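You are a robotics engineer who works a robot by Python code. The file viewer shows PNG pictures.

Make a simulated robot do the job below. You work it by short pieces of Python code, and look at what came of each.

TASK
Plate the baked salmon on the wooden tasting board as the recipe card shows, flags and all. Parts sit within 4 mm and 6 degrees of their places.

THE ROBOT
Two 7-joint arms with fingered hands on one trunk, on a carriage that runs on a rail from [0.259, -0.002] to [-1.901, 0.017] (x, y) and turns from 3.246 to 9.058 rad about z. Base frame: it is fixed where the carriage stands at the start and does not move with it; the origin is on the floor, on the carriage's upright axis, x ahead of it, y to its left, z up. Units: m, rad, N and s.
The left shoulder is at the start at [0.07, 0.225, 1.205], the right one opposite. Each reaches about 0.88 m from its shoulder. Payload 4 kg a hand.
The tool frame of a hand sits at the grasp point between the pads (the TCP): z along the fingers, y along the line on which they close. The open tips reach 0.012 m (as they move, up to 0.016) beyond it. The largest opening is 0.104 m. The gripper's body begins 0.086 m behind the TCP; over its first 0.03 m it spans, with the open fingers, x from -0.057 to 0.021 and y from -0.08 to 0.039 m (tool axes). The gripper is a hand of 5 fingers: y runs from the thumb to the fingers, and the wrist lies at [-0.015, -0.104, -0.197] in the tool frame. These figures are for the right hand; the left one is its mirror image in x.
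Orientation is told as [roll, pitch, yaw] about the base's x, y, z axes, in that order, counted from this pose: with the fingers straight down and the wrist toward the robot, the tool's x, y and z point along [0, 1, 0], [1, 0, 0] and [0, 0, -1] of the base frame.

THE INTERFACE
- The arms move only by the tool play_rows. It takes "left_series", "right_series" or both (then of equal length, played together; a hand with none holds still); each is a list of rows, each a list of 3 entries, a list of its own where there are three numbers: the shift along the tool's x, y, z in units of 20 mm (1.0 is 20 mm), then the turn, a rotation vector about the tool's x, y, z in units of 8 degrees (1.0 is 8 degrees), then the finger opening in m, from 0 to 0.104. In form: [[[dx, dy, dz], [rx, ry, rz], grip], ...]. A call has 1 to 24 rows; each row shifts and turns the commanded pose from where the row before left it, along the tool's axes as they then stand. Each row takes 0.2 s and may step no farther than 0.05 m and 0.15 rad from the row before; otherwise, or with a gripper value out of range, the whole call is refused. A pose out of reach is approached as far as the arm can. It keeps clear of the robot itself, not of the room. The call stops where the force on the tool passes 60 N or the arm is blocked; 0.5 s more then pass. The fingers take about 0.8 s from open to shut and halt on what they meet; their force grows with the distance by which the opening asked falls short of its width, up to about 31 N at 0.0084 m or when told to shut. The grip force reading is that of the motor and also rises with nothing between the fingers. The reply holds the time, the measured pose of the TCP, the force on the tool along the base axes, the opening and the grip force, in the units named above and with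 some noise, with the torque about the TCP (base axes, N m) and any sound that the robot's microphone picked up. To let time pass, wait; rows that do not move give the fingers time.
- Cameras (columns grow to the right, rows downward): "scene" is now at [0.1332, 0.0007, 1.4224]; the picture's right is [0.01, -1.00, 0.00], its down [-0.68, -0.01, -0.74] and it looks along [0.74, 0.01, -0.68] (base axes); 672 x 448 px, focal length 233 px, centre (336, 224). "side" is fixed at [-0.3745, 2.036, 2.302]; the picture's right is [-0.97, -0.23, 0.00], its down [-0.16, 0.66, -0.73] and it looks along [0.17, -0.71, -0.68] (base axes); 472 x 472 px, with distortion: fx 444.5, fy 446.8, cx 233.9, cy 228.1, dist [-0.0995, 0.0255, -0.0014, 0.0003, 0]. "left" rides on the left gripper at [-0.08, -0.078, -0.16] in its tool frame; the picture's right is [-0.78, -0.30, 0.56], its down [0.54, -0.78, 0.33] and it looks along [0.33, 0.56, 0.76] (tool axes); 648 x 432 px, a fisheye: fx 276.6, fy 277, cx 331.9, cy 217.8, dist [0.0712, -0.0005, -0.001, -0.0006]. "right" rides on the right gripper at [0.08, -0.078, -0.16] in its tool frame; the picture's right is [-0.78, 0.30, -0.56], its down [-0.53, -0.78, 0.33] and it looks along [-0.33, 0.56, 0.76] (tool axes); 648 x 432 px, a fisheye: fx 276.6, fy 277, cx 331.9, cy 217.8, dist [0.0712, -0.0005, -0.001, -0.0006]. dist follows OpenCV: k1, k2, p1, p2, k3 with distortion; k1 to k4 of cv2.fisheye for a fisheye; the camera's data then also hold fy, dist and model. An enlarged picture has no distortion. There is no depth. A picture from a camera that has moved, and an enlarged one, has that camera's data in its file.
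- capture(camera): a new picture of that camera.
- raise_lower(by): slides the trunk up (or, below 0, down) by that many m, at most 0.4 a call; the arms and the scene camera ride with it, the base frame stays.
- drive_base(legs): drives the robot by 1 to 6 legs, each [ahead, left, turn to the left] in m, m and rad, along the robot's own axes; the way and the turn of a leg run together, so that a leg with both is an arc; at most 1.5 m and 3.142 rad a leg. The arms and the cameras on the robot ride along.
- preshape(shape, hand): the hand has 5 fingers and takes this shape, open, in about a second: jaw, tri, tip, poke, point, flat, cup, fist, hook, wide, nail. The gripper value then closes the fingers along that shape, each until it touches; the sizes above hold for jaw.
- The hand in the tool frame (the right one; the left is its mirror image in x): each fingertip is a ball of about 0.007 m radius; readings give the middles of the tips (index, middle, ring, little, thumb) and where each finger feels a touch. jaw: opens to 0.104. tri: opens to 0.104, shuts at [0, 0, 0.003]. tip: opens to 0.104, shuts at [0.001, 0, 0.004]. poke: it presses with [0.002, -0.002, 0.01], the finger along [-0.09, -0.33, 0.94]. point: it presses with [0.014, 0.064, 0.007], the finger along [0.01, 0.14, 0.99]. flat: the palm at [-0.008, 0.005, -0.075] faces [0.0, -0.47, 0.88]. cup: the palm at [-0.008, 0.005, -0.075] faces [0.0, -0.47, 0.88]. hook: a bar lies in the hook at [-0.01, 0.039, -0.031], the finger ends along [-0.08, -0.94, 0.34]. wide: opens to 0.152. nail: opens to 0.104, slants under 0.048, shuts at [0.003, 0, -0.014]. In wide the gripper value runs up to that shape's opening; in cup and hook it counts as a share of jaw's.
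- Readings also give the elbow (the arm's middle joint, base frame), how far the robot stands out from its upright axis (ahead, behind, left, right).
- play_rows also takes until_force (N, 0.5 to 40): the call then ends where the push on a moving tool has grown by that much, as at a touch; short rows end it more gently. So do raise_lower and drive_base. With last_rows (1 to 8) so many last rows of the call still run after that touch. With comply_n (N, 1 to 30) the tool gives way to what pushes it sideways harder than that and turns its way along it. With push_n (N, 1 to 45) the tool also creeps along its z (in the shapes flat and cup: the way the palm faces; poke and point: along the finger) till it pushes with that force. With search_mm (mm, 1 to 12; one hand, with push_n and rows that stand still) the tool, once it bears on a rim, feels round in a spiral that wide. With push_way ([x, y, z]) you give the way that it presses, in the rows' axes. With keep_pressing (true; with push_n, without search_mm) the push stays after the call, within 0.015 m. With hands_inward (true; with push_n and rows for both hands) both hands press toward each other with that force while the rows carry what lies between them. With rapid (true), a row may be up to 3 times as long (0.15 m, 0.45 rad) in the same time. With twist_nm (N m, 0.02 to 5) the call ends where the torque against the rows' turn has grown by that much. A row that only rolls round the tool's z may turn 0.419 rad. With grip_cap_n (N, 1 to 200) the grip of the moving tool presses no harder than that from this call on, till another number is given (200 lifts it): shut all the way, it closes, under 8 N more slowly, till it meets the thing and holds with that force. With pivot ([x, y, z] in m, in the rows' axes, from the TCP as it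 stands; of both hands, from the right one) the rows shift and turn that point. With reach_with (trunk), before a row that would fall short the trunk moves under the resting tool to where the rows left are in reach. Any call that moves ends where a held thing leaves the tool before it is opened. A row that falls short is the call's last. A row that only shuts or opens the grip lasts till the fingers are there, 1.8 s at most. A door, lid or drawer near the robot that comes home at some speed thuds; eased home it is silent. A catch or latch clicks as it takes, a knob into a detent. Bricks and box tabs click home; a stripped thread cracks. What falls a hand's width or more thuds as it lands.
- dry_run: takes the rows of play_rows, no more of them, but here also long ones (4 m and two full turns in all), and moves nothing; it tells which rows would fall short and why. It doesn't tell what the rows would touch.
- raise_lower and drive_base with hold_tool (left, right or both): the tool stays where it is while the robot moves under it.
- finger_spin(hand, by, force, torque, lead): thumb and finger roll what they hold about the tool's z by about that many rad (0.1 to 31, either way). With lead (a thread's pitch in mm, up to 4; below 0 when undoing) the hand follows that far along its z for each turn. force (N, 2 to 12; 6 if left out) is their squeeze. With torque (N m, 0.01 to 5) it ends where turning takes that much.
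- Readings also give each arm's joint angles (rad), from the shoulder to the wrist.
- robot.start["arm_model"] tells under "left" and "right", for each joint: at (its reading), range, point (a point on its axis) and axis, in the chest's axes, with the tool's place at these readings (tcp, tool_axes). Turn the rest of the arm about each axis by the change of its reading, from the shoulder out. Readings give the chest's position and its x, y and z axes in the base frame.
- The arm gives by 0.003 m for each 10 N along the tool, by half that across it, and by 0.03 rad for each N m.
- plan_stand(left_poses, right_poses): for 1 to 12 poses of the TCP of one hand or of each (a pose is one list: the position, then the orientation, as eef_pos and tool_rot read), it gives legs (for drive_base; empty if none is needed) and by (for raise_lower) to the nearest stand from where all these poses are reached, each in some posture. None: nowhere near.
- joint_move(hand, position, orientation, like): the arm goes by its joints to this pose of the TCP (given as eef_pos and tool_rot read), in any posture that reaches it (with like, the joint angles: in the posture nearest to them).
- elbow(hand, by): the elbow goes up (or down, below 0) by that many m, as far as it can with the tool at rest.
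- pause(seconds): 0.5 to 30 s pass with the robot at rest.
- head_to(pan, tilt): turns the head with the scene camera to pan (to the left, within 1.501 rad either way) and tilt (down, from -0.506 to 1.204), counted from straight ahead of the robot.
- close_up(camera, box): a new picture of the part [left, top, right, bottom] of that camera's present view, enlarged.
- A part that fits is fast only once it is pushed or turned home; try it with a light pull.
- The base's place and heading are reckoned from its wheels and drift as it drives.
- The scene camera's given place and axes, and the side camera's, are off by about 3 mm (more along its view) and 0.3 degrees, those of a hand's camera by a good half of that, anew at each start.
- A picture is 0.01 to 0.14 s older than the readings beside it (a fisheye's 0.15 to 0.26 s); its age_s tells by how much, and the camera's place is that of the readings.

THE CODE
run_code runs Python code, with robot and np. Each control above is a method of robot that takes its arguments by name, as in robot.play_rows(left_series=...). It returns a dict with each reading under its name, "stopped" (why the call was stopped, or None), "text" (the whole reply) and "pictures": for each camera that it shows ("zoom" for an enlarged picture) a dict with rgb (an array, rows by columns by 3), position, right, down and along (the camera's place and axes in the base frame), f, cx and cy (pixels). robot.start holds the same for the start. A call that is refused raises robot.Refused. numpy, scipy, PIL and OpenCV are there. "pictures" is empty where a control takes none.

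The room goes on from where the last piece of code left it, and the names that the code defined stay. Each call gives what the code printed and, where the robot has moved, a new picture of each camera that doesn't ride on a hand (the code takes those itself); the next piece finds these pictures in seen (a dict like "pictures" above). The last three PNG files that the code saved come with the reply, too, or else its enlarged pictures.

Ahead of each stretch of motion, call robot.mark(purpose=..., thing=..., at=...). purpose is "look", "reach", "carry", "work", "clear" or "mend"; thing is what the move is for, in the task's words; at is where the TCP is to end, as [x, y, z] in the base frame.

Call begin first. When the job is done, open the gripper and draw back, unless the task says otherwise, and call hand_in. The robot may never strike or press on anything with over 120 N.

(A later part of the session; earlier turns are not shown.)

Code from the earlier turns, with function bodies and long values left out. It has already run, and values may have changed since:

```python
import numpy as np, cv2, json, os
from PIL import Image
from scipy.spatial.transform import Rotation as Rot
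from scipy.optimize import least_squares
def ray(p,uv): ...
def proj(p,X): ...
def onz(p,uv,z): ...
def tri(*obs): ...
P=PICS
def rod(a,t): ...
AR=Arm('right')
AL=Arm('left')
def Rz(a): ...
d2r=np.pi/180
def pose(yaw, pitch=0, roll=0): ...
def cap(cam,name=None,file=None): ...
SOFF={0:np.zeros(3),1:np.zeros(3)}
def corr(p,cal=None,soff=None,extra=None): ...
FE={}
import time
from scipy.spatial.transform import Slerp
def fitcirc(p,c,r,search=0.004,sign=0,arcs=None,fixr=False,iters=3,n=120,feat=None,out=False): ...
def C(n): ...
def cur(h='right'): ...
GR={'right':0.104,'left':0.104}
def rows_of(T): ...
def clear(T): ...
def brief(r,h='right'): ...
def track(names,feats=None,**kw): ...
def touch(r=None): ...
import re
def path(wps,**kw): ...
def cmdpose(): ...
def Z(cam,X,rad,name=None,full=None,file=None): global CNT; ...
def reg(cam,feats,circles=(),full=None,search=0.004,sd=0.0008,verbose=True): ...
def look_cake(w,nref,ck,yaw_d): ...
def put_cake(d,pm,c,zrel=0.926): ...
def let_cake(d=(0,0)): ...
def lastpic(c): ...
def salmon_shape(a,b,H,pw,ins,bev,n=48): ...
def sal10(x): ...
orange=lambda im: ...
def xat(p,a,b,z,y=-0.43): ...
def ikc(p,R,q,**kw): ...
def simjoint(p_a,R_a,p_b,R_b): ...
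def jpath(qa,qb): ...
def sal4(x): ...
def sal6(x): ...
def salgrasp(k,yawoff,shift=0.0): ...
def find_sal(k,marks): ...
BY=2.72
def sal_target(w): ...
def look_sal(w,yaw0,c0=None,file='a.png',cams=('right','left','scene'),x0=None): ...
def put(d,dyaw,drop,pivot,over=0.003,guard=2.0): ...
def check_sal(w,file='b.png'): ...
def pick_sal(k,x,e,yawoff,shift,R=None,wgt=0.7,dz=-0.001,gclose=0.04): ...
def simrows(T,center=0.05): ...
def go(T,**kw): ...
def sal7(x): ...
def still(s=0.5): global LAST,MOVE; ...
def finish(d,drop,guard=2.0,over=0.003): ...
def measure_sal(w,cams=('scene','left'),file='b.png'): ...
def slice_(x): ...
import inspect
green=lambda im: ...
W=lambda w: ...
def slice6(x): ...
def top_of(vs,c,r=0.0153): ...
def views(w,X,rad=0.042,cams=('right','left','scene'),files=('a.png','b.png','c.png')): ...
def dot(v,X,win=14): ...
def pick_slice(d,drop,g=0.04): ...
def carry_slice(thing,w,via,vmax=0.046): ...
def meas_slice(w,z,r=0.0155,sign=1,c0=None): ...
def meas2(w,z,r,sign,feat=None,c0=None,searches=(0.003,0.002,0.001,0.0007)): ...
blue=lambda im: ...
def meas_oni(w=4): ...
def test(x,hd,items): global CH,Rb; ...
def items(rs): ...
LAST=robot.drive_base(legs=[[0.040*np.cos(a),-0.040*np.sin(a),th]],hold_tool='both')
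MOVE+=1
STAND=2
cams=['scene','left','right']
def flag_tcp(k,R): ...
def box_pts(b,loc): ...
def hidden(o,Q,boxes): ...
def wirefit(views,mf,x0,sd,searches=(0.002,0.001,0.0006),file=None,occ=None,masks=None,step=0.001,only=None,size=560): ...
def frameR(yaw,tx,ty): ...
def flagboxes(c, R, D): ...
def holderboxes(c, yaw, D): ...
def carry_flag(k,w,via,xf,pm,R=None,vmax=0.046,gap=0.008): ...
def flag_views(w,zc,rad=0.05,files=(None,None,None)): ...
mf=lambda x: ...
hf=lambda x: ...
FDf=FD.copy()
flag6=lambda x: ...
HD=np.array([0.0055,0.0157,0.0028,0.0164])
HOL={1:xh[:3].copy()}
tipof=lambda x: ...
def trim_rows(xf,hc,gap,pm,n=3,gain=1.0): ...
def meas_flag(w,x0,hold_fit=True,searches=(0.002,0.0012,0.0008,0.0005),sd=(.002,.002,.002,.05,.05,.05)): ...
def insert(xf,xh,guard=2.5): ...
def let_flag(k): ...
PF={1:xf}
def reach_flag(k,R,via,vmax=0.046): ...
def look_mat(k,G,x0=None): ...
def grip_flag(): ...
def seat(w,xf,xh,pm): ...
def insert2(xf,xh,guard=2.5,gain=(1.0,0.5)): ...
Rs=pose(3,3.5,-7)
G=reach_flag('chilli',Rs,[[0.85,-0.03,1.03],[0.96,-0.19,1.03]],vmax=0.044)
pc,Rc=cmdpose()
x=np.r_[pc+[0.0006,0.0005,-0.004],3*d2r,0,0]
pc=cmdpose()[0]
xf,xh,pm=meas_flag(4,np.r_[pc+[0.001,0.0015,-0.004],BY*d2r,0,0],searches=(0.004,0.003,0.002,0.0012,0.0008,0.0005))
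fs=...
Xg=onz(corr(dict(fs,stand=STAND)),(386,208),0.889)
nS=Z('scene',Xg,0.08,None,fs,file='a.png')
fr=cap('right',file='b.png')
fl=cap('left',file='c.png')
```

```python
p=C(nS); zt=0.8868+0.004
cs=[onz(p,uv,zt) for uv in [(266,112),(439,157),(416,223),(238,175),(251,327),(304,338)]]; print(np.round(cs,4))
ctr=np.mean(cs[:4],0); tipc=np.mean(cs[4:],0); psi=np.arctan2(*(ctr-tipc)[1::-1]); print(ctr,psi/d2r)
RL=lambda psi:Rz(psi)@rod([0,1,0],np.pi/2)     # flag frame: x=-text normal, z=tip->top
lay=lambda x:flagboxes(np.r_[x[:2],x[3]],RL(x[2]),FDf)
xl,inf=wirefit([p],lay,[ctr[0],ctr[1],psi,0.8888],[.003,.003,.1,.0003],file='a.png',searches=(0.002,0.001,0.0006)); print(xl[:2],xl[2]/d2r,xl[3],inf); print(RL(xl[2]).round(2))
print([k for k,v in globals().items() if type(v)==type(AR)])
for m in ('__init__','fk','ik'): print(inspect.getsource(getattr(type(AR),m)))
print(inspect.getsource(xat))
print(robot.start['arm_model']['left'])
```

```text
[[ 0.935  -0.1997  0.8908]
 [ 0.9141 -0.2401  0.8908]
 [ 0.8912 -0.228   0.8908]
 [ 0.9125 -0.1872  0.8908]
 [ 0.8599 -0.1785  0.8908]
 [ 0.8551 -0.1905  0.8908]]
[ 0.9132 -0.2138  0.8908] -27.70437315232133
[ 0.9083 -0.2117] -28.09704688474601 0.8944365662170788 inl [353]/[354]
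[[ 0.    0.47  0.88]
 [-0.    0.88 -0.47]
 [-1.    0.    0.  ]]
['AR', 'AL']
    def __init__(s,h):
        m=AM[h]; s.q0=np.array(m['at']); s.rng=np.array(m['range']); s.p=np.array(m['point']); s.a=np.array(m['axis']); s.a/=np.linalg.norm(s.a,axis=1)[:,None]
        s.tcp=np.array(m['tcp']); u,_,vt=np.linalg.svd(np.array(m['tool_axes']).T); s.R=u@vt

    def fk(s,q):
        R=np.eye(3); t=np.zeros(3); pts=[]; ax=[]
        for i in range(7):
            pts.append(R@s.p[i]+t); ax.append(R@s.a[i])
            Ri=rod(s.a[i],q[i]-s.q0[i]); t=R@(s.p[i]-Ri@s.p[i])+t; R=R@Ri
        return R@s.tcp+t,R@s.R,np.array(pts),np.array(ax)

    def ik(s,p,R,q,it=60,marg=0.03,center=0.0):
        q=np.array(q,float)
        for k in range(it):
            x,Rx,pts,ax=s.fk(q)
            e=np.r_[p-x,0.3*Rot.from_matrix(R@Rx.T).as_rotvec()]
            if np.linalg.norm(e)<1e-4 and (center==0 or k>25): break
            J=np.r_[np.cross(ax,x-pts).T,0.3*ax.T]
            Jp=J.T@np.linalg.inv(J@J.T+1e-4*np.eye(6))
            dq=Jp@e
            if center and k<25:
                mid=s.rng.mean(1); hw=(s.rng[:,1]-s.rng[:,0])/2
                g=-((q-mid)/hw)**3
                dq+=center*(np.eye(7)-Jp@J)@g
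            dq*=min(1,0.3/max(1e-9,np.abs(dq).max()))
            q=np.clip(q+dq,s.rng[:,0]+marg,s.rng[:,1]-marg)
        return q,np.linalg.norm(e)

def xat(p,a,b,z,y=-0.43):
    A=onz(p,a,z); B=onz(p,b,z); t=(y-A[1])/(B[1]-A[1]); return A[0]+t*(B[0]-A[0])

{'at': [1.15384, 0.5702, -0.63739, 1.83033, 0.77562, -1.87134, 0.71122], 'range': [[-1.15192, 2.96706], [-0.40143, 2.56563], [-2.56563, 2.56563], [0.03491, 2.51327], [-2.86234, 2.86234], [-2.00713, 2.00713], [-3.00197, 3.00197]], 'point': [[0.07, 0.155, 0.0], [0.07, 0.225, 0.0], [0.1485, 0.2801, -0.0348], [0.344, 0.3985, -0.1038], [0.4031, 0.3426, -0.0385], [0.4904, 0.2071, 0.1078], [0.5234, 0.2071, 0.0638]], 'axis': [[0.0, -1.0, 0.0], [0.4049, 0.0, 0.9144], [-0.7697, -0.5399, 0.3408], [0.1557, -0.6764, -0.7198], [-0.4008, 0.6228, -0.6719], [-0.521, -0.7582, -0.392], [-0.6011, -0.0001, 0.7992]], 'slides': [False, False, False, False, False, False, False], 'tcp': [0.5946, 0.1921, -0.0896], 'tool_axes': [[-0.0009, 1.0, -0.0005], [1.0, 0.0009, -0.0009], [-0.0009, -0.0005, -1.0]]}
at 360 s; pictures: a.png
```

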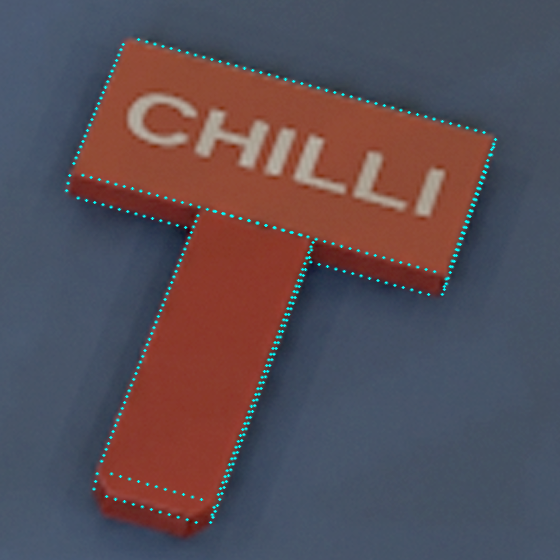

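```python
xl,inf=wirefit([p],lambda x:flagboxes(np.r_[x[:2],0.8888],RL(x[2]),FDf),[ctr[0],ctr[1],psi],[.003,.003,.1],searches=(0.002,0.001,0.0006)); print(xl[:2],xl[2]/d2r,inf)
CH=np.array(LAST['chest position']); Rb=np.array(LAST['chest axes']).T
HS=np.array([[0,0.015,0.003,.009],[0,-0.015,0.003,.009],[0,0.035,-0.025,.014],[-0.012,0.04,-0.05,.018],[0,-0.033,-0.025,.014],[0,-0.04,-0.06,.02],[-0.035,0.015,-0.065,.025],[0,0.02,-0.085,.024],[-0.035,0.01,-0.095,.024],[-0.015,-0.03,-0.105,.04],[-0.015,-0.06,-0.145,.045],[0.08,-0.078,-0.16,.03],[0.04,-0.08,-0.165,.02],[-0.015,-0.104,-0.197,.052]])
def spheres(arm,q):
    x,R,pts,ax=arm.fk(q); h=HS.copy()
    if arm is AL: h[:,0]*=-1
    S=[np.c_[x+h[:,:3]@R.T,h[:,3]]]
    for a,b,r_ in ((pts[3],pts[6],0.05),(pts[1],pts[3],0.062)): S.append(np.c_[a+np.outer(np.linspace(0,1,7),b-a),np.full(7,r_)])
    S=np.vstack(S); S[:,:3]=S[:,:3]@Rb.T+CH; return S
def gap(A,B): return (np.linalg.norm(A[:,None,:3]-B[None,:,:3],axis=2)-A[:,None,3]-B[None,:,3])
OBJ=np.array([[*FE['w%d'%w]['X'][:2],0.922,0.032] for w in (1,2,3,4)]+[[*(PF[w][:2]+[0,dy]),0.966,0.015] for w in (1,2,3) for dy in (-0.014,0.014)])
def envgap(S):
    dn=((0.941+0.57*(S[:,2]-0.887))-S[:,0])*0.868; d=np.sqrt(np.maximum(dn,0)**2+np.maximum(-0.092-S[:,1],0)**2+np.maximum(S[:,2]-1.15,0)**2)-S[:,3]
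    return min(d.min(),gap(S,OBJ).min(),(S[6:,2]-S[6:,3]-0.906).min())
def follow(arm,q,p0,R0_,p1,R1,n=10):
    sl=Slerp([0,1],Rot.from_matrix([R0_,R1])); em=0; qs=[]
    for s in np.linspace(0,1,n+1)[1:]:
        q,e=arm.ik(Rb.T@(p0+(p1-p0)*s-CH),Rb.T@sl(s).as_matrix(),q,center=0.05,it=35); em=max(em,e); qs.append(q)
    return np.array(qs),em
marg=lambda arm,q:float(np.min(np.minimum(q-arm.rng[:,0],arm.rng[:,1]-q)))
F0=RL(xl[2]); C0=np.r_[xl[:2],0.8888]; SP=0.030
qR0=np.array(LAST['right_joint angles']); qL0=np.array(LAST['left_joint angles']); PK={}
for nm,dy in (('A',-90),('B',90)):
    Rp=pose(xl[2]/d2r+dy); pp=C0-SP*F0[:,2]; qs,e=follow(AR,qR0,*cur(),pp+[0,0,0.03],Rp,14); q2,e2=follow(AR,qs[-1],pp+[0,0,0.03],Rp,pp,Rp,2); PK[nm]=(q2[-1],pp,Rp)
    print(nm,np.round(q2[-1],2),'e %.4f'%max(e,e2),'marg %.2f'%marg(AR,q2[-1]),'env %.3f'%min(envgap(spheres(AR,q)[2:]) for q in qs))
H4=np.array([0.791,-0.0336,0.964]); res=[]
import itertools
for nm,ps,tilt,lean,c in itertools.product('AB',(-28,0,30,50,70,90),(0,25,45,60),(20,),[(0.83,-0.13,1.03),(0.80,-0.10,1.06),(0.85,-0.06,1.05)]):
    F=Rz(ps*d2r)@rod([0,1,0],tilt*d2r); c=np.array(c); qp,pp,Rp=PK[nm]
    RR=F@F0.T@Rp; pR=c-SP*F[:,2]; RLf=F@pose(0,3,-lean); pL=c+0.006*F[:,2]
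    wl=pL+RLf@[0.015,-0.104,-0.197]
    if np.linalg.norm(wl-(CH+Rb@[0.07,0.225,0]))>0.635: continue
    qr,er=follow(AR,qp,pp+[0,0,0.03],Rp,pR,RR,8); ql,el=follow(AL,qL0,*cur('left'),pL,RLf,10)
    if max(er,el)>0.001: continue
    q4,e4=follow(AL,ql[-1],pL,RLf,H4+[0,0,0.006],pose(3,3,-lean),8); A,B=spheres(AR,qr[-1]),spheres(AL,ql[-1])
    res.append((nm,ps,tilt,lean,tuple(c),round(e4,4),round(marg(AR,qr[-1]),2),round(marg(AL,ql[-1]),2),round(float(gap(A[2:],B[2:]).min()),3),round(float(envgap(A)),3),round(float(envgap(B)),3),round(np.degrees(Rot.from_matrix(RR@Rp.T).magnitude())),round(np.degrees(Rot.from_matrix(F@Rz(-0.05)).magnitude())),np.round(qr[-1],1).tolist(),np.round(ql[-1],1).tolist()))
for r_ in res: print(*[tuple(map(float,v)) if isinstance(v,tuple) else v for v in r_])
```

```text
[ 0.9138 -0.2142] -28.1788169062016 inl [355]/[356]
A [ 1.39  0.99 -1.66  1.43  1.39 -1.95  2.96] e 0.0023 marg 0.04 env 0.047
B [ 0.56  1.51 -0.87  1.7   1.88 -0.72 -0.67] e 0.0000 marg 0.82 env 0.052
A 90 60 20 (0.8, -0.1, 1.06) 0.0 0.14 0.08 0.035 0.121 0.09 121 102 [1.1, 1.8, -1.1, 2.4, 1.1, -0.7, 1.4] [1.5, -0.3, -1.3, 1.3, 1.3, -1.4, 2.9]
A 90 60 20 (0.85, -0.06, 1.05) 0.0 0.29 0.13 0.035 0.119 0.07 121 102 [1.1, 1.6, -1.1, 2.2, 1.1, -0.9, 1.5] [1.5, -0.3, -1.3, 1.1, 1.3, -1.4, 2.7]
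B -28 0 20 (0.85, -0.06, 1.05) 0.0 0.17 0.14 -0.0 -0.007 0.125 90 31 [0.3, 0.9, -0.9, 2.3, -0.7, -1.4, -0.1] [1.4, -0.3, -1.3, 1.1, 1.3, -1.0, 0.4]
B 0 0 20 (0.85, -0.06, 1.05) 0.0 0.16 0.16 -0.0 0.004 0.132 93 3 [0.3, 1.4, -1.0, 2.4, -0.9, -0.8, 0.4] [1.5, -0.2, -1.4, 1.3, 0.9, -1.1, 1.2]
B 70 60 20 (0.8, -0.1, 1.06) 0.0 0.36 0.12 -0.0 0.115 0.095 102 88 [0.6, 1.3, -0.4, 1.8, 2.2, -1.7, -2.1] [1.5, -0.3, -1.4, 1.1, 1.5, -1.3, 2.4]
B 70 60 20 (0.85, -0.06, 1.05) 0.0 0.25 0.09 -0.0 0.118 0.077 102 88 [0.8, 1.1, -0.5, 1.6, 2.1, -1.8, -2.0] [1.5, -0.3, -1.3, 0.9, 1.5, -1.4, 2.2]
B 90 60 20 (0.8, -0.1, 1.06) 0.0 0.04 0.08 -0.0 0.121 0.09 121 102 [0.9, 1.2, -0.6, 1.6, 2.2, -2.0, -2.3] [1.5, -0.3, -1.3, 1.3, 1.3, -1.4, 2.9]
B 90 60 20 (0.85, -0.06, 1.05) 0.0 0.03 0.13 -0.0 0.12 0.07 121 102 [1.1, 1.0, -0.8, 1.4, 2.1, -2.0, -2.3] [1.5, -0.3, -1.3, 1.1, 1.3, -1.4, 2.7]
at 360 s; pictures: none, as the robot has not moved
```

```python
CH1,Rb1=CH.copy(),Rb.copy(); HD0=np.degrees(np.arctan2(Rb[1,0],Rb[0,0])); t0=time.time(); ALL=[]
for hd in (0,10):
    Rb=Rz(hd*d2r)
    qR,_=follow(AR,qR0,*cur(),*cur(),2); qL,_=follow(AL,qL0,*cur('left'),*cur('left'),2); qR,qL=qR[-1],qL[-1]
    Rp=pose(xl[2]/d2r-90); pp=C0-SP*F0[:,2]; qs,e=follow(AR,qR,*cur(),pp+[0,0,0.03],Rp,12); q2,e2=follow(AR,qs[-1],pp+[0,0,0.03],Rp,pp,Rp,2); qp=q2[-1]
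    print(hd,'pick',np.round(qp,2),'e %.4f'%max(e,e2),'marg %.2f'%marg(AR,qp),'elbow',np.round(Rb@AR.fk(qp)[2][3]+CH,2))
    for ps,tilt,lean,c in itertools.product((10,30,50,70),(30,45,60),(15,),[(0.83,-0.13,1.03),(0.80,-0.11,1.05)]):
        F=Rz(ps*d2r)@rod([0,1,0],tilt*d2r); c=np.array(c)
        RR=F@F0.T@Rp; pR=c-SP*F[:,2]; RLf=F@pose(0,3,-lean); pL=c+0.006*F[:,2]
        if np.linalg.norm(pL+RLf@[0.015,-0.104,-0.197]-(CH+Rb@[0.07,0.225,0]))>0.64: continue
        qr,er=follow(AR,qp,pp+[0,0,0.03],Rp,pR,RR,7); ql,el=follow(AL,qL,*cur('left'),pL,RLf,8)
        if max(er,el)>0.001: continue
        q4,e4=follow(AL,ql[-1],pL,RLf,H4+[0,0,0.006],pose(3,3,-lean),5); A,B=spheres(AR,qr[-1]),spheres(AL,ql[-1])
        print('  ',ps,tilt,lean,c,'e4 %.4f'%e4,'marg %.2f %.2f %.2f'%(marg(AR,qr[-1]),marg(AL,ql[-1]),marg(AL,q4[-1])),'gap %.3f env %.3f %.3f'%(gap(A[2:],B[2:]).min(),envgap(A),envgap(B)),'rot',round(np.degrees(Rot.from_matrix(RR@Rp.T).magnitude())),round(np.degrees(Rot.from_matrix(F@Rz(-0.05)).magnitude())),np.round(qr[-1],1),np.round(ql[-1],1),'elR',np.round(Rb@AR.fk(qr[-1])[2][3]+CH,2))
Rb=Rb1; print(time.time()-t0)
```

```text
0 pick [ 1.39  0.19 -1.62  0.81  1.21 -1.97  2.67] e 0.0019 marg 0.03 elbow [ 0.66 -0.27  1.15]
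10 pick [ 1.43  0.51 -1.7   1.11  1.35 -1.96  2.83] e 0.0005 marg 0.05 elbow [ 0.69 -0.31  1.16]
14.596269607543945
at 360 s; pictures: none, as the robot has not moved
```

```python
t0=time.time()
for hd,dz in ((12,0.12),(20,0.12),(26,0.12)):
    Rb=Rz(hd*d2r); CH=CH1+[0,0,dz]
    qR,_=follow(AR,qR0,*cur(),*cur(),2); qL,_=follow(AL,qL0,*cur('left'),*cur('left'),2); qR,qL=qR[-1],qL[-1]
    Rp=pose(xl[2]/d2r-90); pp=C0-SP*F0[:,2]; qs,e=follow(AR,qR,*cur(),pp+[0,0,0.03],Rp,12); q2,e2=follow(AR,qs[-1],pp+[0,0,0.03],Rp,pp,Rp,2); qp=q2[-1]
    print(hd,dz,'pick',np.round(qp,2),'e %.4f'%max(e,e2),'marg %.2f'%marg(AR,qp),'elbow',np.round(Rb@AR.fk(qp)[2][3]+CH,2))
    for ps,tilt,lean,c in itertools.product((10,30,50,70),(30,45,60),(15,),[(0.83,-0.13,1.03),(0.80,-0.11,1.05)]):
        F=Rz(ps*d2r)@rod([0,1,0],tilt*d2r); c=np.array(c)
        RR=F@F0.T@Rp; pR=c-SP*F[:,2]; RLf=F@pose(0,3,-lean); pL=c+0.006*F[:,2]
        dist=np.linalg.norm(pL+RLf@[0.015,-0.104,-0.197]-(CH+Rb@[0.07,0.225,0]))
        if dist>0.64: continue
        qr,er=follow(AR,qp,pp+[0,0,0.03],Rp,pR,RR,7); ql,el=follow(AL,qL,*cur('left'),pL,RLf,8)
        if max(er,el)>0.003: print('     x',ps,tilt,c,'%.3f %.3f'%(er,el),np.round(qr[-1],1),np.round(ql[-1],1)); continue
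        q4,e4=follow(AL,ql[-1],pL,RLf,H4+[0,0,0.006],pose(3,3,-lean),5); A,B=spheres(AR,qr[-1]),spheres(AL,ql[-1])
        print('  ',ps,tilt,c,'e %.3f %.3f %.3f'%(er,el,e4),'marg %.2f %.2f %.2f'%(marg(AR,qr[-1]),marg(AL,ql[-1]),marg(AL,q4[-1])),'gap %.3f env %.3f %.3f'%(gap(A[2:],B[2:]).min(),envgap(A),envgap(B)),np.round(qr[-1],1),np.round(ql[-1],1))
Rb=Rb1; CH=CH1; print(time.time()-t0)
```

```text
12 0.12 pick [ 1.02  0.43 -1.23  0.9   0.85 -1.93  2.69] e 0.0064 marg 0.08 elbow [ 0.67 -0.27  1.17]
     x 10 30 [ 0.83 -0.13  1.03] 0.026 0.000 [-0.   0.2 -0.5  2.1 -0.9 -1.5  2.4] [ 1.3 -0.3 -1.3  0.9  1.1 -1.4  1.2]
     x 10 30 [ 0.8  -0.11  1.05] 0.049 0.000 [-0.1  0.2 -0.5  2.1 -1.  -1.5  2.3] [ 1.3 -0.2 -1.4  1.1  1.1 -1.4  1.4]
     x 10 45 [ 0.8  -0.11  1.05] 0.075 0.000 [ 0.4  0.5 -0.9  2.2 -0.4 -2.   2.5] [ 1.3 -0.3 -1.3  0.8  1.4 -1.5  1.2]
   30 30 [ 0.83 -0.13  1.03] e 0.001 0.000 0.000 marg 0.34 0.11 0.55 gap 0.037 env 0.044 0.128 [-0.1  0.4 -0.3  2.2 -0.6 -1.1  2.2] [ 1.2 -0.3 -1.3  1.   0.9 -1.4  1.7]
     x 30 30 [ 0.8  -0.11  1.05] 0.004 0.000 [-0.1  0.4 -0.4  2.3 -0.6 -1.3  2.2] [ 1.3 -0.2 -1.4  1.2  1.  -1.5  1.8]
   30 45 [ 0.83 -0.13  1.03] e 0.002 0.000 0.000 marg 0.29 0.06 0.55 gap 0.035 env 0.077 0.117 [ 0.1  0.6 -0.5  2.2 -0.3 -1.6  2.2] [ 1.3 -0.3 -1.3  0.7  1.2 -1.4  1.5]
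     x 30 45 [ 0.8  -0.11  1.05] 0.006 0.000 [ 0.2  0.6 -0.7  2.3 -0.3 -1.7  2.2] [ 1.3 -0.2 -1.3  1.   1.3 -1.5  1.6]
     x 30 60 [ 0.8  -0.11  1.05] 0.007 0.000 [ 0.7  0.8 -1.1  2.3  0.2 -2.   2.5] [ 1.3 -0.2 -1.3  0.7  1.5 -1.5  1.4]
   50 30 [ 0.83 -0.13  1.03] e 0.000 0.000 0.000 marg 0.36 0.08 0.55 gap 0.037 env 0.075 0.127 [-0.2  0.7 -0.3  2.2 -0.2 -0.8  2.1] [ 1.2 -0.3 -1.3  1.   0.8 -1.6  2. ]
   50 30 [ 0.8  -0.11  1.05] e 0.000 0.000 0.000 marg 0.23 0.20 0.55 gap 0.037 env 0.094 0.124 [-0.2  0.7 -0.3  2.3 -0.3 -0.9  2.1] [ 1.2 -0.2 -1.3  1.2  0.9 -1.6  2.1]
   50 45 [ 0.83 -0.13  1.03] e 0.000 0.000 0.000 marg 0.29 0.14 0.55 gap 0.037 env 0.099 0.120 [ 0.1  0.9 -0.5  2.2 -0.  -1.2  2.1] [ 1.2 -0.3 -1.3  0.9  1.1 -1.4  1.9]
   50 45 [ 0.8  -0.11  1.05] e 0.001 0.000 0.000 marg 0.17 0.27 0.55 gap 0.037 env 0.101 0.115 [ 0.1  0.9 -0.6  2.3 -0.  -1.3  2.2] [ 1.2 -0.1 -1.3  1.2  1.2 -1.5  2.1]
   50 60 [ 0.83 -0.13  1.03] e 0.001 0.000 0.000 marg 0.29 0.15 0.55 gap 0.037 env 0.118 0.108 [ 0.5  1.  -0.9  2.2  0.2 -1.4  2.1] [ 1.2 -0.2 -1.2  0.8  1.3 -1.4  1.8]
   50 60 [ 0.8  -0.11  1.05] e 0.001 0.000 0.000 marg 0.18 0.30 0.56 gap 0.037 env 0.106 0.101 [ 0.5  1.  -0.9  2.3  0.2 -1.6  2.1] [ 1.2 -0.1 -1.3  1.1  1.4 -1.4  1.9]
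     x 70 30 [ 0.83 -0.13  1.03] 0.000 0.007 [-0.1  1.  -0.3  2.   0.2 -0.4  2. ] [ 1.2 -0.4 -1.2  1.   0.7 -1.7  2.4]
   70 30 [ 0.8  -0.11  1.05] e 0.000 0.000 0.000 marg 0.35 0.13 0.55 gap 0.037 env 0.095 0.120 [-0.2  1.  -0.3  2.2  0.1 -0.5  2. ] [ 1.2 -0.3 -1.3  1.2  0.8 -1.8  2.5]
   70 45 [ 0.83 -0.13  1.03] e 0.000 0.000 0.000 marg 0.40 0.15 0.55 gap 0.037 env 0.099 0.108 [ 0.2  1.2 -0.6  2.1  0.3 -0.7  2. ] [ 1.1 -0.3 -1.2  1.1  0.9 -1.5  2.4]
   70 45 [ 0.8  -0.11  1.05] e 0.000 0.000 0.000 marg 0.26 0.26 0.55 gap 0.037 env 0.106 0.108 [ 0.2  1.2 -0.6  2.3  0.2 -0.8  2. ] [ 1.2 -0.1 -1.2  1.3  1.  -1.6  2.5]
   70 60 [ 0.83 -0.13  1.03] e 0.000 0.000 0.000 marg 0.35 0.24 0.55 gap 0.037 env 0.123 0.096 [ 0.5  1.2 -0.9  2.2  0.4 -1.   1.8] [ 1.1 -0.2 -1.2  1.1  1.1 -1.4  2.3]
   70 60 [ 0.8  -0.11  1.05] e 0.000 0.000 0.000 marg 0.23 0.36 0.55 gap 0.037 env 0.113 0.095 [ 0.5  1.2 -0.9  2.3  0.4 -1.1  1.9] [ 1.1 -0.  -1.2  1.3  1.1 -1.4  2.4]
20 0.12 pick [ 0.97  0.67 -1.24  1.1   0.98 -1.92  2.8 ] e 0.0052 marg 0.09 elbow [ 0.69 -0.3   1.18]
     x 10 30 [ 0.8  -0.11  1.05] 0.063 0.009 [-0.2  0.1 -0.3  2.2 -1.  -1.5  2.3] [ 1.3 -0.4 -1.4  0.9  1.2 -1.4  1.2]
     x 30 30 [ 0.83 -0.13  1.03] 0.000 0.093 [-0.3  0.5 -0.2  2.2 -0.6 -1.2  2.3] [ 1.3 -0.4 -1.4  0.8  1.1 -1.3  1.6]
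   30 30 [ 0.8  -0.11  1.05] e 0.002 0.000 0.000 marg 0.16 0.03 0.39 gap 0.037 env 0.060 0.127 [-0.3  0.5 -0.3  2.3 -0.7 -1.3  2.3] [ 1.3 -0.4 -1.4  1.   1.  -1.4  1.7]
     x 30 45 [ 0.8  -0.11  1.05] 0.005 0.026 [ 0.   0.8 -0.5  2.4 -0.3 -1.7  2.3] [ 1.3 -0.4 -1.4  0.8  1.3 -1.4  1.5]
     x 50 30 [ 0.83 -0.13  1.03] 0.000 0.099 [-0.4  0.8 -0.1  2.2 -0.3 -0.8  2.4] [ 1.3 -0.4 -1.4  0.8  1.  -1.4  2. ]
     x 50 30 [ 0.8  -0.11  1.05] 0.000 0.011 [-0.4  0.9 -0.2  2.3 -0.4 -0.9  2.4] [ 1.3 -0.4 -1.4  1.1  0.9 -1.6  2.1]
     x 50 45 [ 0.83 -0.13  1.03] 0.000 0.080 [-0.1  1.2 -0.5  2.3 -0.1 -1.1  2.5] [ 1.3 -0.4 -1.4  0.7  1.2 -1.4  1.8]
   50 45 [ 0.8  -0.11  1.05] e 0.000 0.000 0.000 marg 0.09 0.07 0.39 gap 0.037 env 0.101 0.115 [-0.   1.2 -0.6  2.4 -0.1 -1.3  2.5] [ 1.3 -0.3 -1.4  1.   1.2 -1.4  2. ]
   50 60 [ 0.8  -0.11  1.05] e 0.000 0.000 0.000 marg 0.09 0.08 0.39 gap 0.037 env 0.106 0.101 [ 0.4  1.2 -0.9  2.4  0.2 -1.5  2.3] [ 1.3 -0.3 -1.3  0.8  1.4 -1.4  1.8]
     x 70 30 [ 0.83 -0.13  1.03] 0.000 0.126 [-0.5  1.1 -0.1  2.1 -0.2 -0.4  2.5] [ 1.3 -0.4 -1.4  0.8  0.9 -1.5  2.3]
     x 70 30 [ 0.8  -0.11  1.05] 0.000 0.044 [-0.6  1.2 -0.1  2.2 -0.4 -0.5  2.7] [ 1.3 -0.4 -1.4  1.1  0.9 -1.7  2.4]
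     x 70 45 [ 0.83 -0.13  1.03] 0.000 0.052 [ 0.   1.5 -0.7  2.2 -0.1 -0.6  2.6] [ 1.2 -0.4 -1.4  0.8  1.1 -1.4  2.3]
   70 45 [ 0.8  -0.11  1.05] e 0.000 0.000 0.000 marg 0.19 0.08 0.39 gap 0.037 env 0.106 0.108 [ 0.1  1.5 -0.8  2.3 -0.1 -0.7  2.6] [ 1.2 -0.3 -1.3  1.1  1.  -1.5  2.4]
   70 60 [ 0.83 -0.13  1.03] e 0.000 0.000 0.000 marg 0.27 0.04 0.39 gap 0.037 env 0.123 0.096 [ 0.4  1.4 -0.9  2.2  0.3 -0.9  2.1] [ 1.2 -0.4 -1.2  0.9  1.2 -1.3  2.2]
   70 60 [ 0.8  -0.11  1.05] e 0.000 0.000 0.000 marg 0.14 0.18 0.39 gap 0.037 env 0.113 0.095 [ 0.4  1.5 -0.9  2.4  0.3 -1.   2.1] [ 1.2 -0.2 -1.3  1.1  1.2 -1.4  2.3]
26 0.12 pick [ 0.9   0.84 -1.2   1.22  1.04 -1.9   2.86] e 0.0048 marg 0.10 elbow [ 0.7  -0.31  1.18]
     x 10 30 [ 0.8  -0.11  1.05] 0.068 0.109 [-0.3  0.1 -0.2  2.3 -1.  -1.5  2.3] [ 1.4 -0.4 -1.5  0.8  1.3 -1.3  1.2]
     x 30 30 [ 0.8  -0.11  1.05] 0.003 0.094 [-0.5  0.4 -0.1  2.4 -0.7 -1.2  2.3] [ 1.4 -0.4 -1.5  0.9  1.1 -1.4  1.6]
     x 50 30 [ 0.8  -0.11  1.05] 0.000 0.101 [-0.6  1.1 -0.1  2.4 -0.5 -1.   2.8] [ 1.3 -0.4 -1.5  1.   1.  -1.5  2. ]
     x 50 45 [ 0.8  -0.11  1.05] 0.000 0.078 [-0.   1.5 -0.7  2.5 -0.1 -1.3  2.8] [ 1.3 -0.4 -1.4  0.8  1.3 -1.4  1.9]
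     x 70 30 [ 0.8  -0.11  1.05] 0.140 0.127 [ 0.6  1.6 -1.5  2.3 -0.8 -0.7  3. ] [ 1.3 -0.4 -1.5  1.   1.  -1.6  2.4]
     x 70 45 [ 0.8  -0.11  1.05] 0.000 0.056 [ 0.3  1.7 -1.1  2.4 -0.3 -0.8  2.9] [ 1.3 -0.4 -1.4  1.   1.1 -1.4  2.3]
     x 70 60 [ 0.83 -0.13  1.03] 0.000 0.099 [ 0.4  1.6 -1.   2.3  0.2 -0.8  2.4] [ 1.2 -0.4 -1.4  0.7  1.4 -1.2  2.1]
   70 60 [ 0.8  -0.11  1.05] e 0.000 0.000 0.000 marg 0.09 0.03 0.27 gap 0.037 env 0.113 0.095 [ 0.4  1.7 -1.   2.4  0.2 -0.9  2.4] [ 1.2 -0.4 -1.3  1.   1.2 -1.3  2.2]
13.622040271759033
at 360 s; pictures: none, as the robot has not moved
```

```python
def bestq(arm,p,R,q):
    # widest-margin posture near q (self-motion search)
    q,e=arm.ik(Rb.T@(p-CH),Rb.T@R,q,it=100); bq,bm=q,(marg(arm,q) if e<1e-3 else -1)
    for sg in (1,-1):
        qq=q.copy()
        for i in range(22):
            x_,Rx,pts,ax=arm.fk(qq); J=np.r_[np.cross(ax,x_-pts).T,ax.T]; nv=np.linalg.svd(J)[2][-1]; nv=nv*np.sign(nv[2])*sg
            qq,e=arm.ik(Rb.T@(p-CH),Rb.T@R,qq+0.08*nv,it=15,marg=0.0)
            if e>1e-3: break
            if marg(arm,qq)>bm: bq,bm=qq.copy(),marg(arm,qq)
    return bq,bm
Rp=pose(xl[2]/d2r-90); pp=C0-SP*F0[:,2]+[0,0,0.0]
for hd in (4,10,16):
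  for dz in (0.0,0.08,0.16):
    Rb=Rz(hd*d2r); CH=CH1+[0,0,dz]
    qp,mp=bestq(AR,pp,Rp,np.array([1.2,0.45,-1.4,1.0,1.0,-1.9,2.7]))
    s_='%d %.2f pick m %.2f %s el %s'%(hd,dz,mp,np.round(qp,2),np.round(Rb@AR.fk(qp)[2][3]+CH,2))
    F=Rz(55*d2r)@rod([0,1,0],55*d2r); c=np.array([0.82,-0.125,1.035])
    qr,mr=bestq(AR,c-SP*F[:,2],F@F0.T@Rp,np.array([0.5,1.0,-0.9,2.2,0.2,-1.4,2.1])); ql,ml=bestq(AL,c+0.006*F[:,2],F@pose(0,3,-15),np.array([1.2,-0.15,-1.3,1.0,1.3,-1.4,2.0]))
    print(s_,'| hand-over R %.2f L %.2f'%(mr,ml))
Rb=Rb1; CH=CH1
print(robot.dry_run(left_series=[[[0,0,0],[0,0,0],0.104]])['text'])
```

```text
4 0.00 pick m 0.26 [ 1.66  0.22 -2.29  0.94  1.83 -1.68  2.74] el [ 0.68 -0.26  1.23] | hand-over R 0.23 L 0.48
4 0.08 pick m 0.29 [ 1.48  0.16 -2.26  0.77  1.76 -1.61  2.71] el [ 0.68 -0.24  1.24] | hand-over R 0.29 L 0.48
4 0.16 pick m 0.31 [ 1.11  0.05 -1.48  0.35  0.95 -1.68  2.52] el [ 0.65 -0.2   1.22] | hand-over R 0.42 L 0.46
10 0.00 pick m 0.19 [ 1.74  0.37 -2.37  1.11  1.87 -1.63  2.81] el [ 0.7  -0.27  1.25] | hand-over R 0.15 L 0.32
10 0.08 pick m 0.20 [ 1.55  0.32 -2.34  0.96  1.82 -1.55  2.8 ] el [ 0.7  -0.25  1.27] | hand-over R 0.22 L 0.32
10 0.16 pick m 0.30 [ 1.14  0.31 -1.66  0.68  1.19 -1.7   2.7 ] el [ 0.67 -0.24  1.23] | hand-over R 0.35 L 0.29
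16 0.00 pick m 0.13 [ 1.8   0.53 -2.43  1.24  1.88 -1.59  2.87] el [ 0.71 -0.27  1.26] | hand-over R 0.07 L 0.15
16 0.08 pick m 0.14 [ 1.26  0.63 -1.65  1.11  1.28 -1.85  2.86] el [ 0.7 -0.3  1.2] | hand-over R 0.15 L 0.15
16 0.16 pick m 0.24 [ 1.05  0.51 -1.46  0.88  1.06 -1.77  2.76] el [ 0.68 -0.27  1.22] | hand-over R 0.29 L 0.11
every row is in reach
left fingertips at the last pose, as now bent (base frame): [[0.573, 0.496, 1.122], [0.579, 0.512, 1.121], [0.586, 0.528, 1.125], [0.587, 0.543, 1.144], [0.465, 0.542, 1.114]]
at 360 s; pictures: scene, side
```

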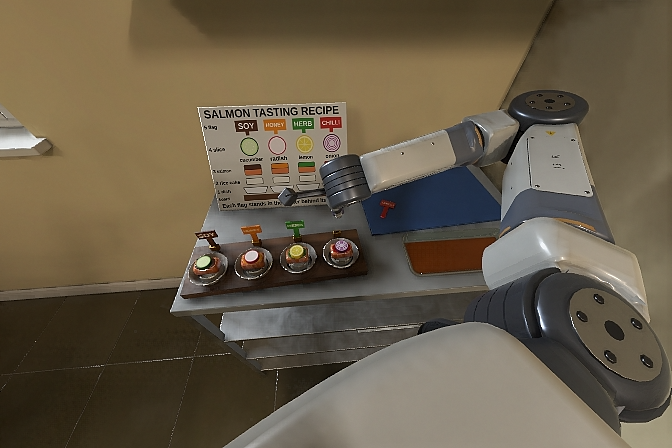

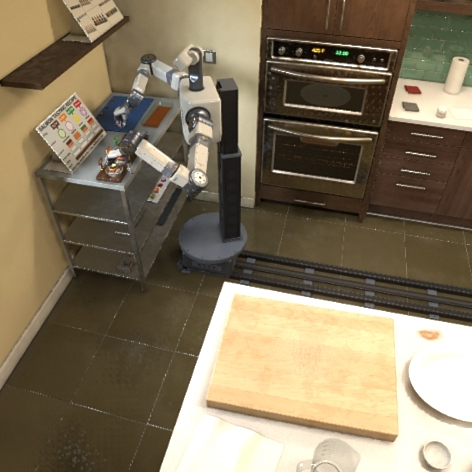

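```python
robot.mark(purpose='mend',thing='CHILLI flag',at=[float(pp[0]),float(pp[1]),0.885])
LAST=robot.raise_lower(by=0.10); MOVE+=1; brief(LAST)
LAST=robot.drive_base(legs=[[0,0,-18*d2r]]); MOVE+=1; brief(LAST); still()
CH=np.array(LAST['chest position']); Rb=np.array(LAST['chest axes']).T; print(CH,np.degrees(np.arctan2(Rb[1,0],Rb[0,0])),LAST['left_eef_pos'],LAST['left_tool_rot'],LAST['left_joint angles'])
STAND=3; SOFF[3]=SOFF[2].copy()
marks=['h4','c_rice','c_cuc','c_lem','c_rad','c_oni','c_slice','c_dish']; OBS=[]
for cam in cams:
    full=cap(cam); H_,W_=full['rgb'].shape[:2]
    vis=lambda X:(lambda uv:18<uv[0]<W_-18 and 18<uv[1]<H_-18)(proj(full,X)[0]) and (X-full['position'])@np.array(full['along'])>0.05
    for k in marks:
        if not vis(FE[k]['X']): continue
        n=Z(cam,FE[k]['X'],max(FE[k]['hs'])+0.014,None,full); track([n],feats=[k],search=0.008,thr=0.78)
        if n in FE[k]['obs']: OBS.append((cam,k,n))
    for k in ('pd1','pd2','pd3','pd4'):
        if not vis(FE[k]['X']): continue
        n=Z(cam,FE[k]['X'],0.06,None,full)
        try: cc,_,inf=fitcirc(C(n),FE[k]['X'],.046,fixr=True,search=0.004,sign=1)
        except Exception: continue
        a_,b_=map(int,re.findall(r'n=(\d+)/(\d+)',inf)[0])
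        if a_>0.7*b_: FE[k]['obs'][n]=(proj(C(n),cc)[0],1); OBS.append((cam,k,n))
def f(x):
    out=[x[3:]/np.tile(np.r_[[0.0006]*3,[0.0008]*3],3)]
    for cam,k,n in OBS:
        i=cams.index(cam); o,d=ray(corr(P[n],soff=x[:3]+1e-12,extra=x[3+6*i:9+6*i]),FE[k]['obs'][n][0]); out.append(np.cross(FE[k]['X']-o,d)/0.0003)
    return np.concatenate(out)
s=least_squares(f,np.zeros(21),loss='soft_l1',f_scale=2,x_scale=1e-3); so=s.x[:3]; SOFF[3]=so.copy()
print(so*1000,np.round(s.x[3:].reshape(3,6)*1000,1)); print([(c[0],k,round(float(e),1)) for (c,k,n),e in zip(OBS,np.linalg.norm(s.fun[18:].reshape(-1,3),axis=1)*0.3)])
print((Rz(-so[2])@(pp-[so[0],so[1],0])-pp)*1000)
cap('right',file='a.png'); cap('left',file='b.png');
```

```text
t=362.1 stopped: None | pos [0.7898, -0.036, 1.0912] rpy [-6.9 -3.5  3.2] F [-0.6, -0.4, 0.3] w 0.0001 gf 8.1 
   q [1.763, 1.037, -1.883, 2.349, 0.855, -1.616, 1.707] el [0.7096, -0.3459, 1.3388] chest z 1.309
t=363.7 stopped: None | pos [0.7516, -0.2, 1.0928] rpy [ -7.   -3.5 -15.1] F [0.3, 0.0, -0.4] w 0.0001 gf 8.1 
   q [1.763, 1.038, -1.881, 2.349, 0.855, -1.618, 1.707] el [0.5816, -0.4711, 1.339] chest z 1.3077
[ 0.2569 -0.0034  1.3084] 7.764649907651412 [0.6705, 0.4135, 1.2187] [0.001, -0.082, -0.667] [0.565, 1.204, -0.002, 1.936, 1.695, -1.529, -0.291]
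[-0.4272  0.0931 -0.3275] [[-0.1 -0.3  0.2 -0.2 -0.1  0. ]
 [ 0.1  0.4  0.2  0.5 -0.4  0.6]
 [ 0.   0.5  0.1  0.5 -0.1 -0.1]]
[('s', 'h4', 0.1), ('s', 'c_rice', 0.0), ('s', 'c_cuc', 0.1), ('s', 'c_lem', 0.0), ('s', 'c_rad', 0.0), ('s', 'c_oni', 0.0), ('s', 'c_slice', 0.1), ('s', 'c_dish', 0.1), ('s', 'pd1', 0.1), ('s', 'pd2', 0.1), ('s', 'pd3', 0.0), ('s', 'pd4', 0.1), ('l', 'c_cuc', 0.3), ('l', 'c_lem', 0.1), ('l', 'c_rad', 0.2), ('l', 'c_oni', 0.1), ('l', 'c_dish', 0.0), ('l', 'pd1', 0.1), ('l', 'pd2', 0.1), ('l', 'pd3', 0.1), ('l', 'pd4', 0.3), ('r', 'c_oni', 0.1), ('r', 'c_dish', 0.1), ('r', 'pd4', 0.2)]
[0.4927 0.1977 0.    ]
at 364 s; pictures: scene, side, a.png, b.png
```

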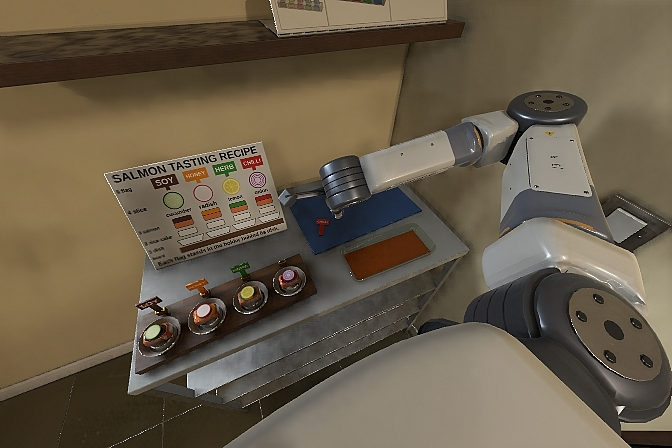

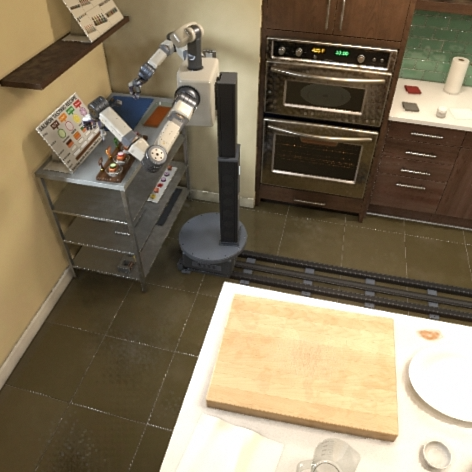

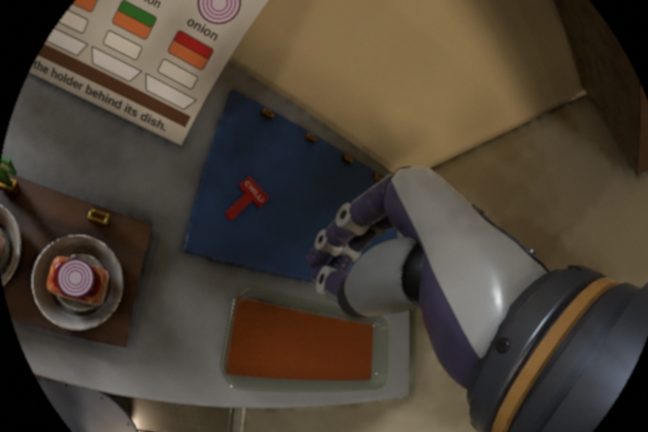

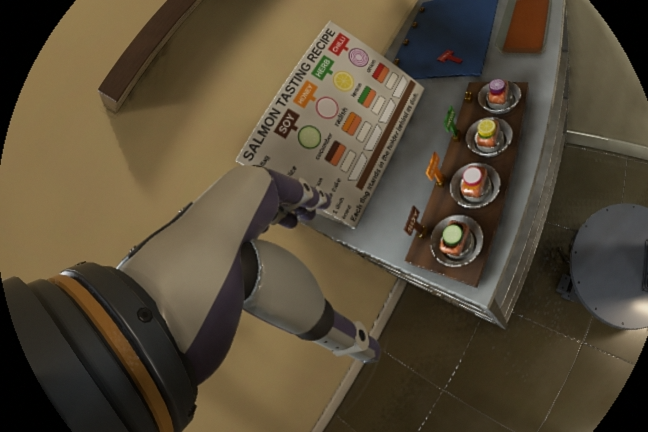

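```python
def regall(cam,verbose=False):
    return reg(cam,[k for k in ['h4','c_rice','c_cuc','c_lem','c_rad','c_oni','c_dish'] if not FE[k].get('gone')],[('pd%d'%k,.046,dict(sign=1)) for k in (2,3,4)],verbose=verbose)
fulls={c_:regall(c_) for c_ in cams}
vs=[Z(c_,[0.895,-0.204,0.889],0.055,None,fulls[c_]) for c_ in cams]
x4,inf=wirefit([C(v) for v in vs],lambda x:flagboxes(np.r_[x[:2],x[3]],RL(x[2]),np.array([0.004,0.046,0.026,0.014,0.047])),np.r_[xl,0.8888],[.003,.003,.1,.001],file='a.png',searches=(0.002,0.001,0.0006),size=450); print(x4[:2],x4[2]/d2r,x4[3],inf)
v2=[Z(c_,[0.791,-0.0336,0.912],0.02,None,fulls[c_]) for c_ in cams]
xh,inf=wirefit([C(v) for v in v2],lambda x:holderboxes(x,BY*d2r,HD),[0.7908,-0.0335,0.9166],[.001,.001,.001],file='b.png',searches=(0.001,0.0007,0.0004),size=450,step=0.0007); print(xh,inf); HOL[4]=xh
ps_=corr(dict(fulls['scene'],stand=STAND))
for uv in [(605,212),(640,240),(625,222)]:
    o,d=ray(ps_,uv); print(o+d*(-0.65-o[1])/d[1])
sd_=seen['side']; sd_['cam']='side'; print(tri((ps_,(625,222)),(sd_,(210,57))))
```

```text
[ 0.9139 -0.2141] -28.160766200303566 0.8888681884780986 inl [356, 349, 311]/[358, 354, 334]
[ 0.791  -0.0338  0.9161] inl [250, 347, 327]/[250, 347, 327]
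[ 0.4557 -0.65    1.1909]
[ 0.3881 -0.65    1.18  ]
[ 0.4235 -0.65    1.1939]
(array([ 0.4262, -0.6695,  1.1807]), [0.0027581300973581677, 0.0027581300973582687])
at 364 s; pictures: a.png, b.png
```

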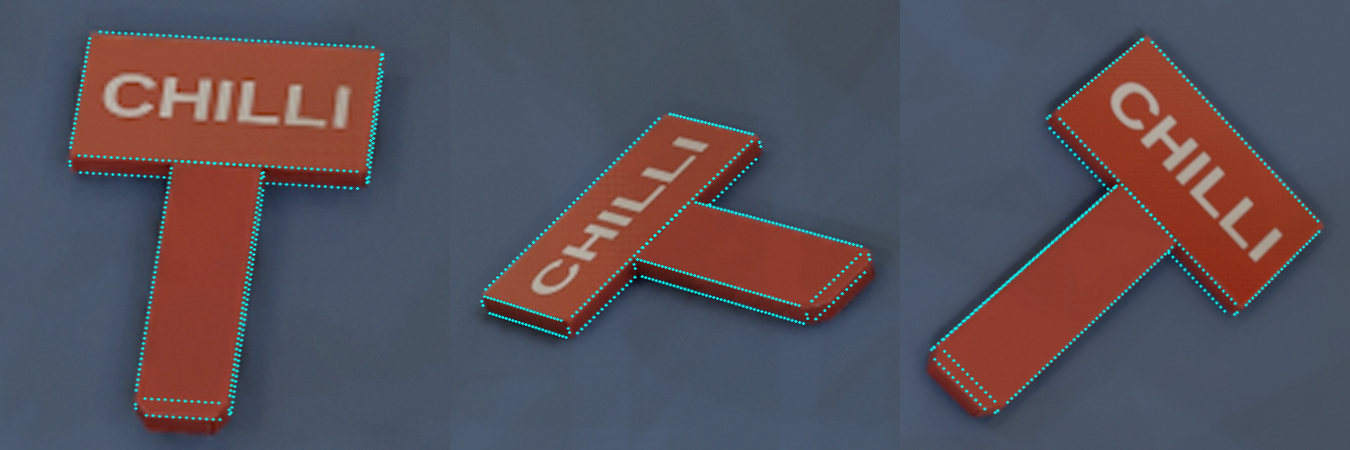

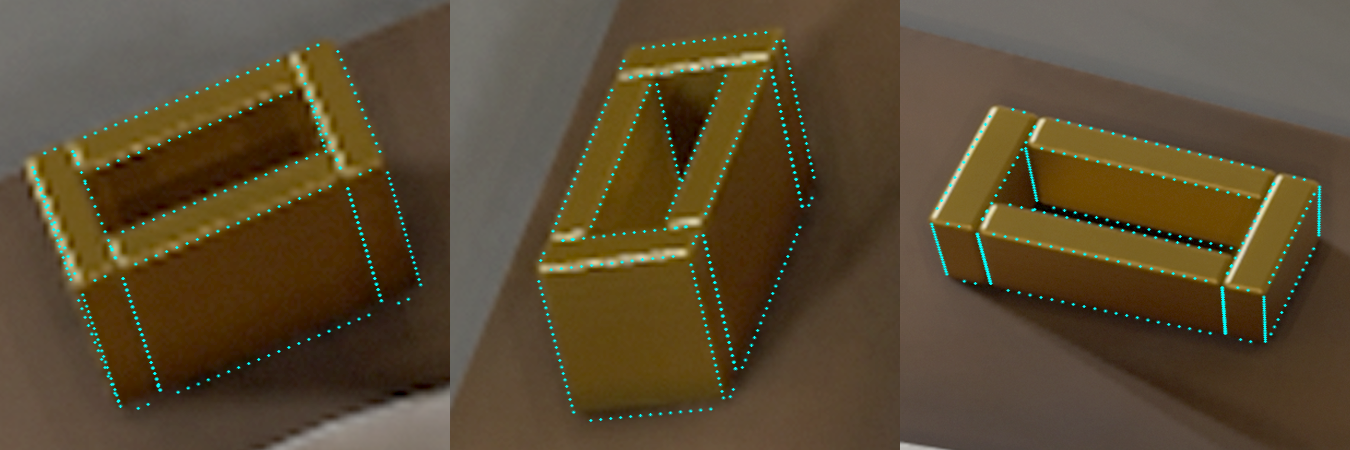

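```python
xl=x4[:3].copy(); F0=RL(xl[2]); C0=np.r_[xl[:2],0.8888]; Rp=pose(xl[2]/d2r-90); pp=C0-SP*F0[:,2]; print(pp)
robot.mark(purpose='mend',thing='CHILLI flag',at=[float(pp[0]),float(pp[1]),0.885])
LAST=robot.preshape(shape='nail',hand='right'); MOVE+=1; GR['right']=min(0.104,LAST['right_gripper_width']); print(LAST['right_fingertips'],LAST['right_gripper_width'])
hv=np.r_[pp[:2]-0.003*Rp[:2,0],0.910]
T=path([([0.85,-0.205,1.02],None,0.04),(hv+[0,0,0.035],Rp,0.024),(hv,Rp,0.024)],vmax=0.035,wmax=0.125)
S=simrows(T); print(len(S),clear(T),np.round(S[[len(S)//2,-3,-1]],2)); print(robot.dry_run(right_series=rows_of(T))['text'])
print(min(envgap(spheres(AR,q[:7])[2:]) for q in S))
```

```text
[ 0.8875 -0.1999  0.8888]
[[0.0018, 0.0564, 0.0025], [-0.0086, -0.004, -0.0459], [-0.0248, -0.0065, -0.0604], [-0.0367, -0.0084, -0.0662], [0.0001, -0.0568, 0.0021]] 0.0963
19 {'card': 0.058, 'wall': 0.375, 'back': 0.138} [[ 1.4   0.7  -1.6   1.7   0.95 -1.98  2.3   0.    0.65 -0.38  1.26]
 [ 1.25  0.41 -1.49  0.99  1.12 -1.97  2.76  0.    0.67 -0.29  1.21]
 [ 1.18  0.37 -1.43  0.91  1.03 -1.94  2.73  0.    0.67 -0.28  1.19]]
every row is in reach
right fingertips at the last pose, as now bent (base frame): [[0.858, -0.248, 0.907], [0.879, -0.19, 0.957], [0.866, -0.18, 0.968], [0.856, -0.173, 0.974], [0.913, -0.146, 0.908]]
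0.0584476557783304
at 366 s; pictures: scene, side
```

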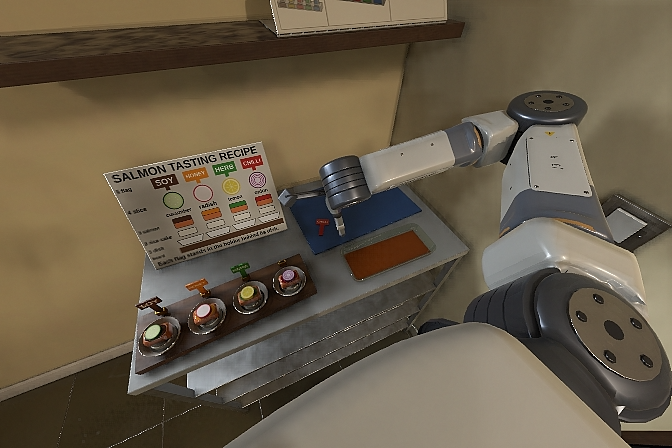

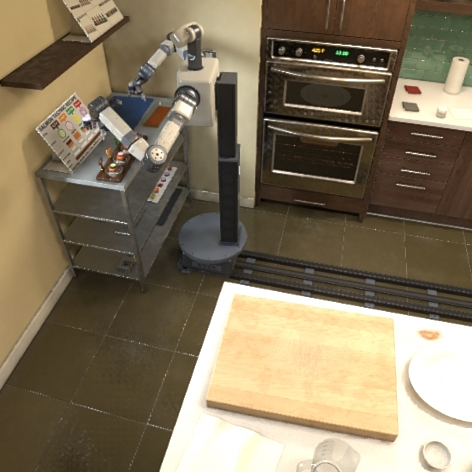

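```python
r=go(T); still(); touch(); pc,Rc=cmdpose(); print(pc,hv,np.degrees(Rot.from_matrix(Rc@Rp.T).as_rotvec()))
tp_=np.array(LAST['right_fingertips']); mid=(tp_[0]+tp_[4])/2; print('mid tool',mid,'base',pc+Rc@mid,'stem',pp)
fulls={c_:regall(c_,c_=='right') for c_ in cams}
vs=[Z(c_,[0.892,-0.202,0.905],0.05,None,fulls[c_],file=fn) for c_,fn in zip(cams,('a.png','b.png','c.png'))]
```

```text
rows 18 {'card': 0.058, 'wall': 0.375, 'back': 0.138} every row is in reach
t=371.5 stopped: None | pos [0.8843, -0.1976, 0.91] rpy [   0.1    0.  -118. ] F [0.6, -0.4, 0.2] w 0.0247 gf 0.1 
   q [1.307, 0.37, -1.74, 0.915, 1.304, -1.82, 2.78] el [0.6786, -0.2782, 1.2189] chest z 1.308
    right joints allow a turn about the tool's z of: [0.524, -2.618]
   tips [0.0018, 0.0201, -0.0139] [-0.0091, -0.0042, -0.0467] [0.0017, -0.0197, -0.0147] {}
[ 0.8848 -0.198   0.9099] [ 0.8848 -0.1985  0.91  ] [ 0.0377  0.069  -0.007 ]
mid tool [ 0.0017  0.0002 -0.0143] base [ 0.8863 -0.199   0.9242] stem [ 0.8875 -0.1999  0.8888]
    pd4 n=39/120 rms=0.14 [-2.1 -0. ]
   reg right [] shift(base) mm [0. 0. 0.] res []
at 372 s; pictures: scene, side, a.png, b.png, c.png
```

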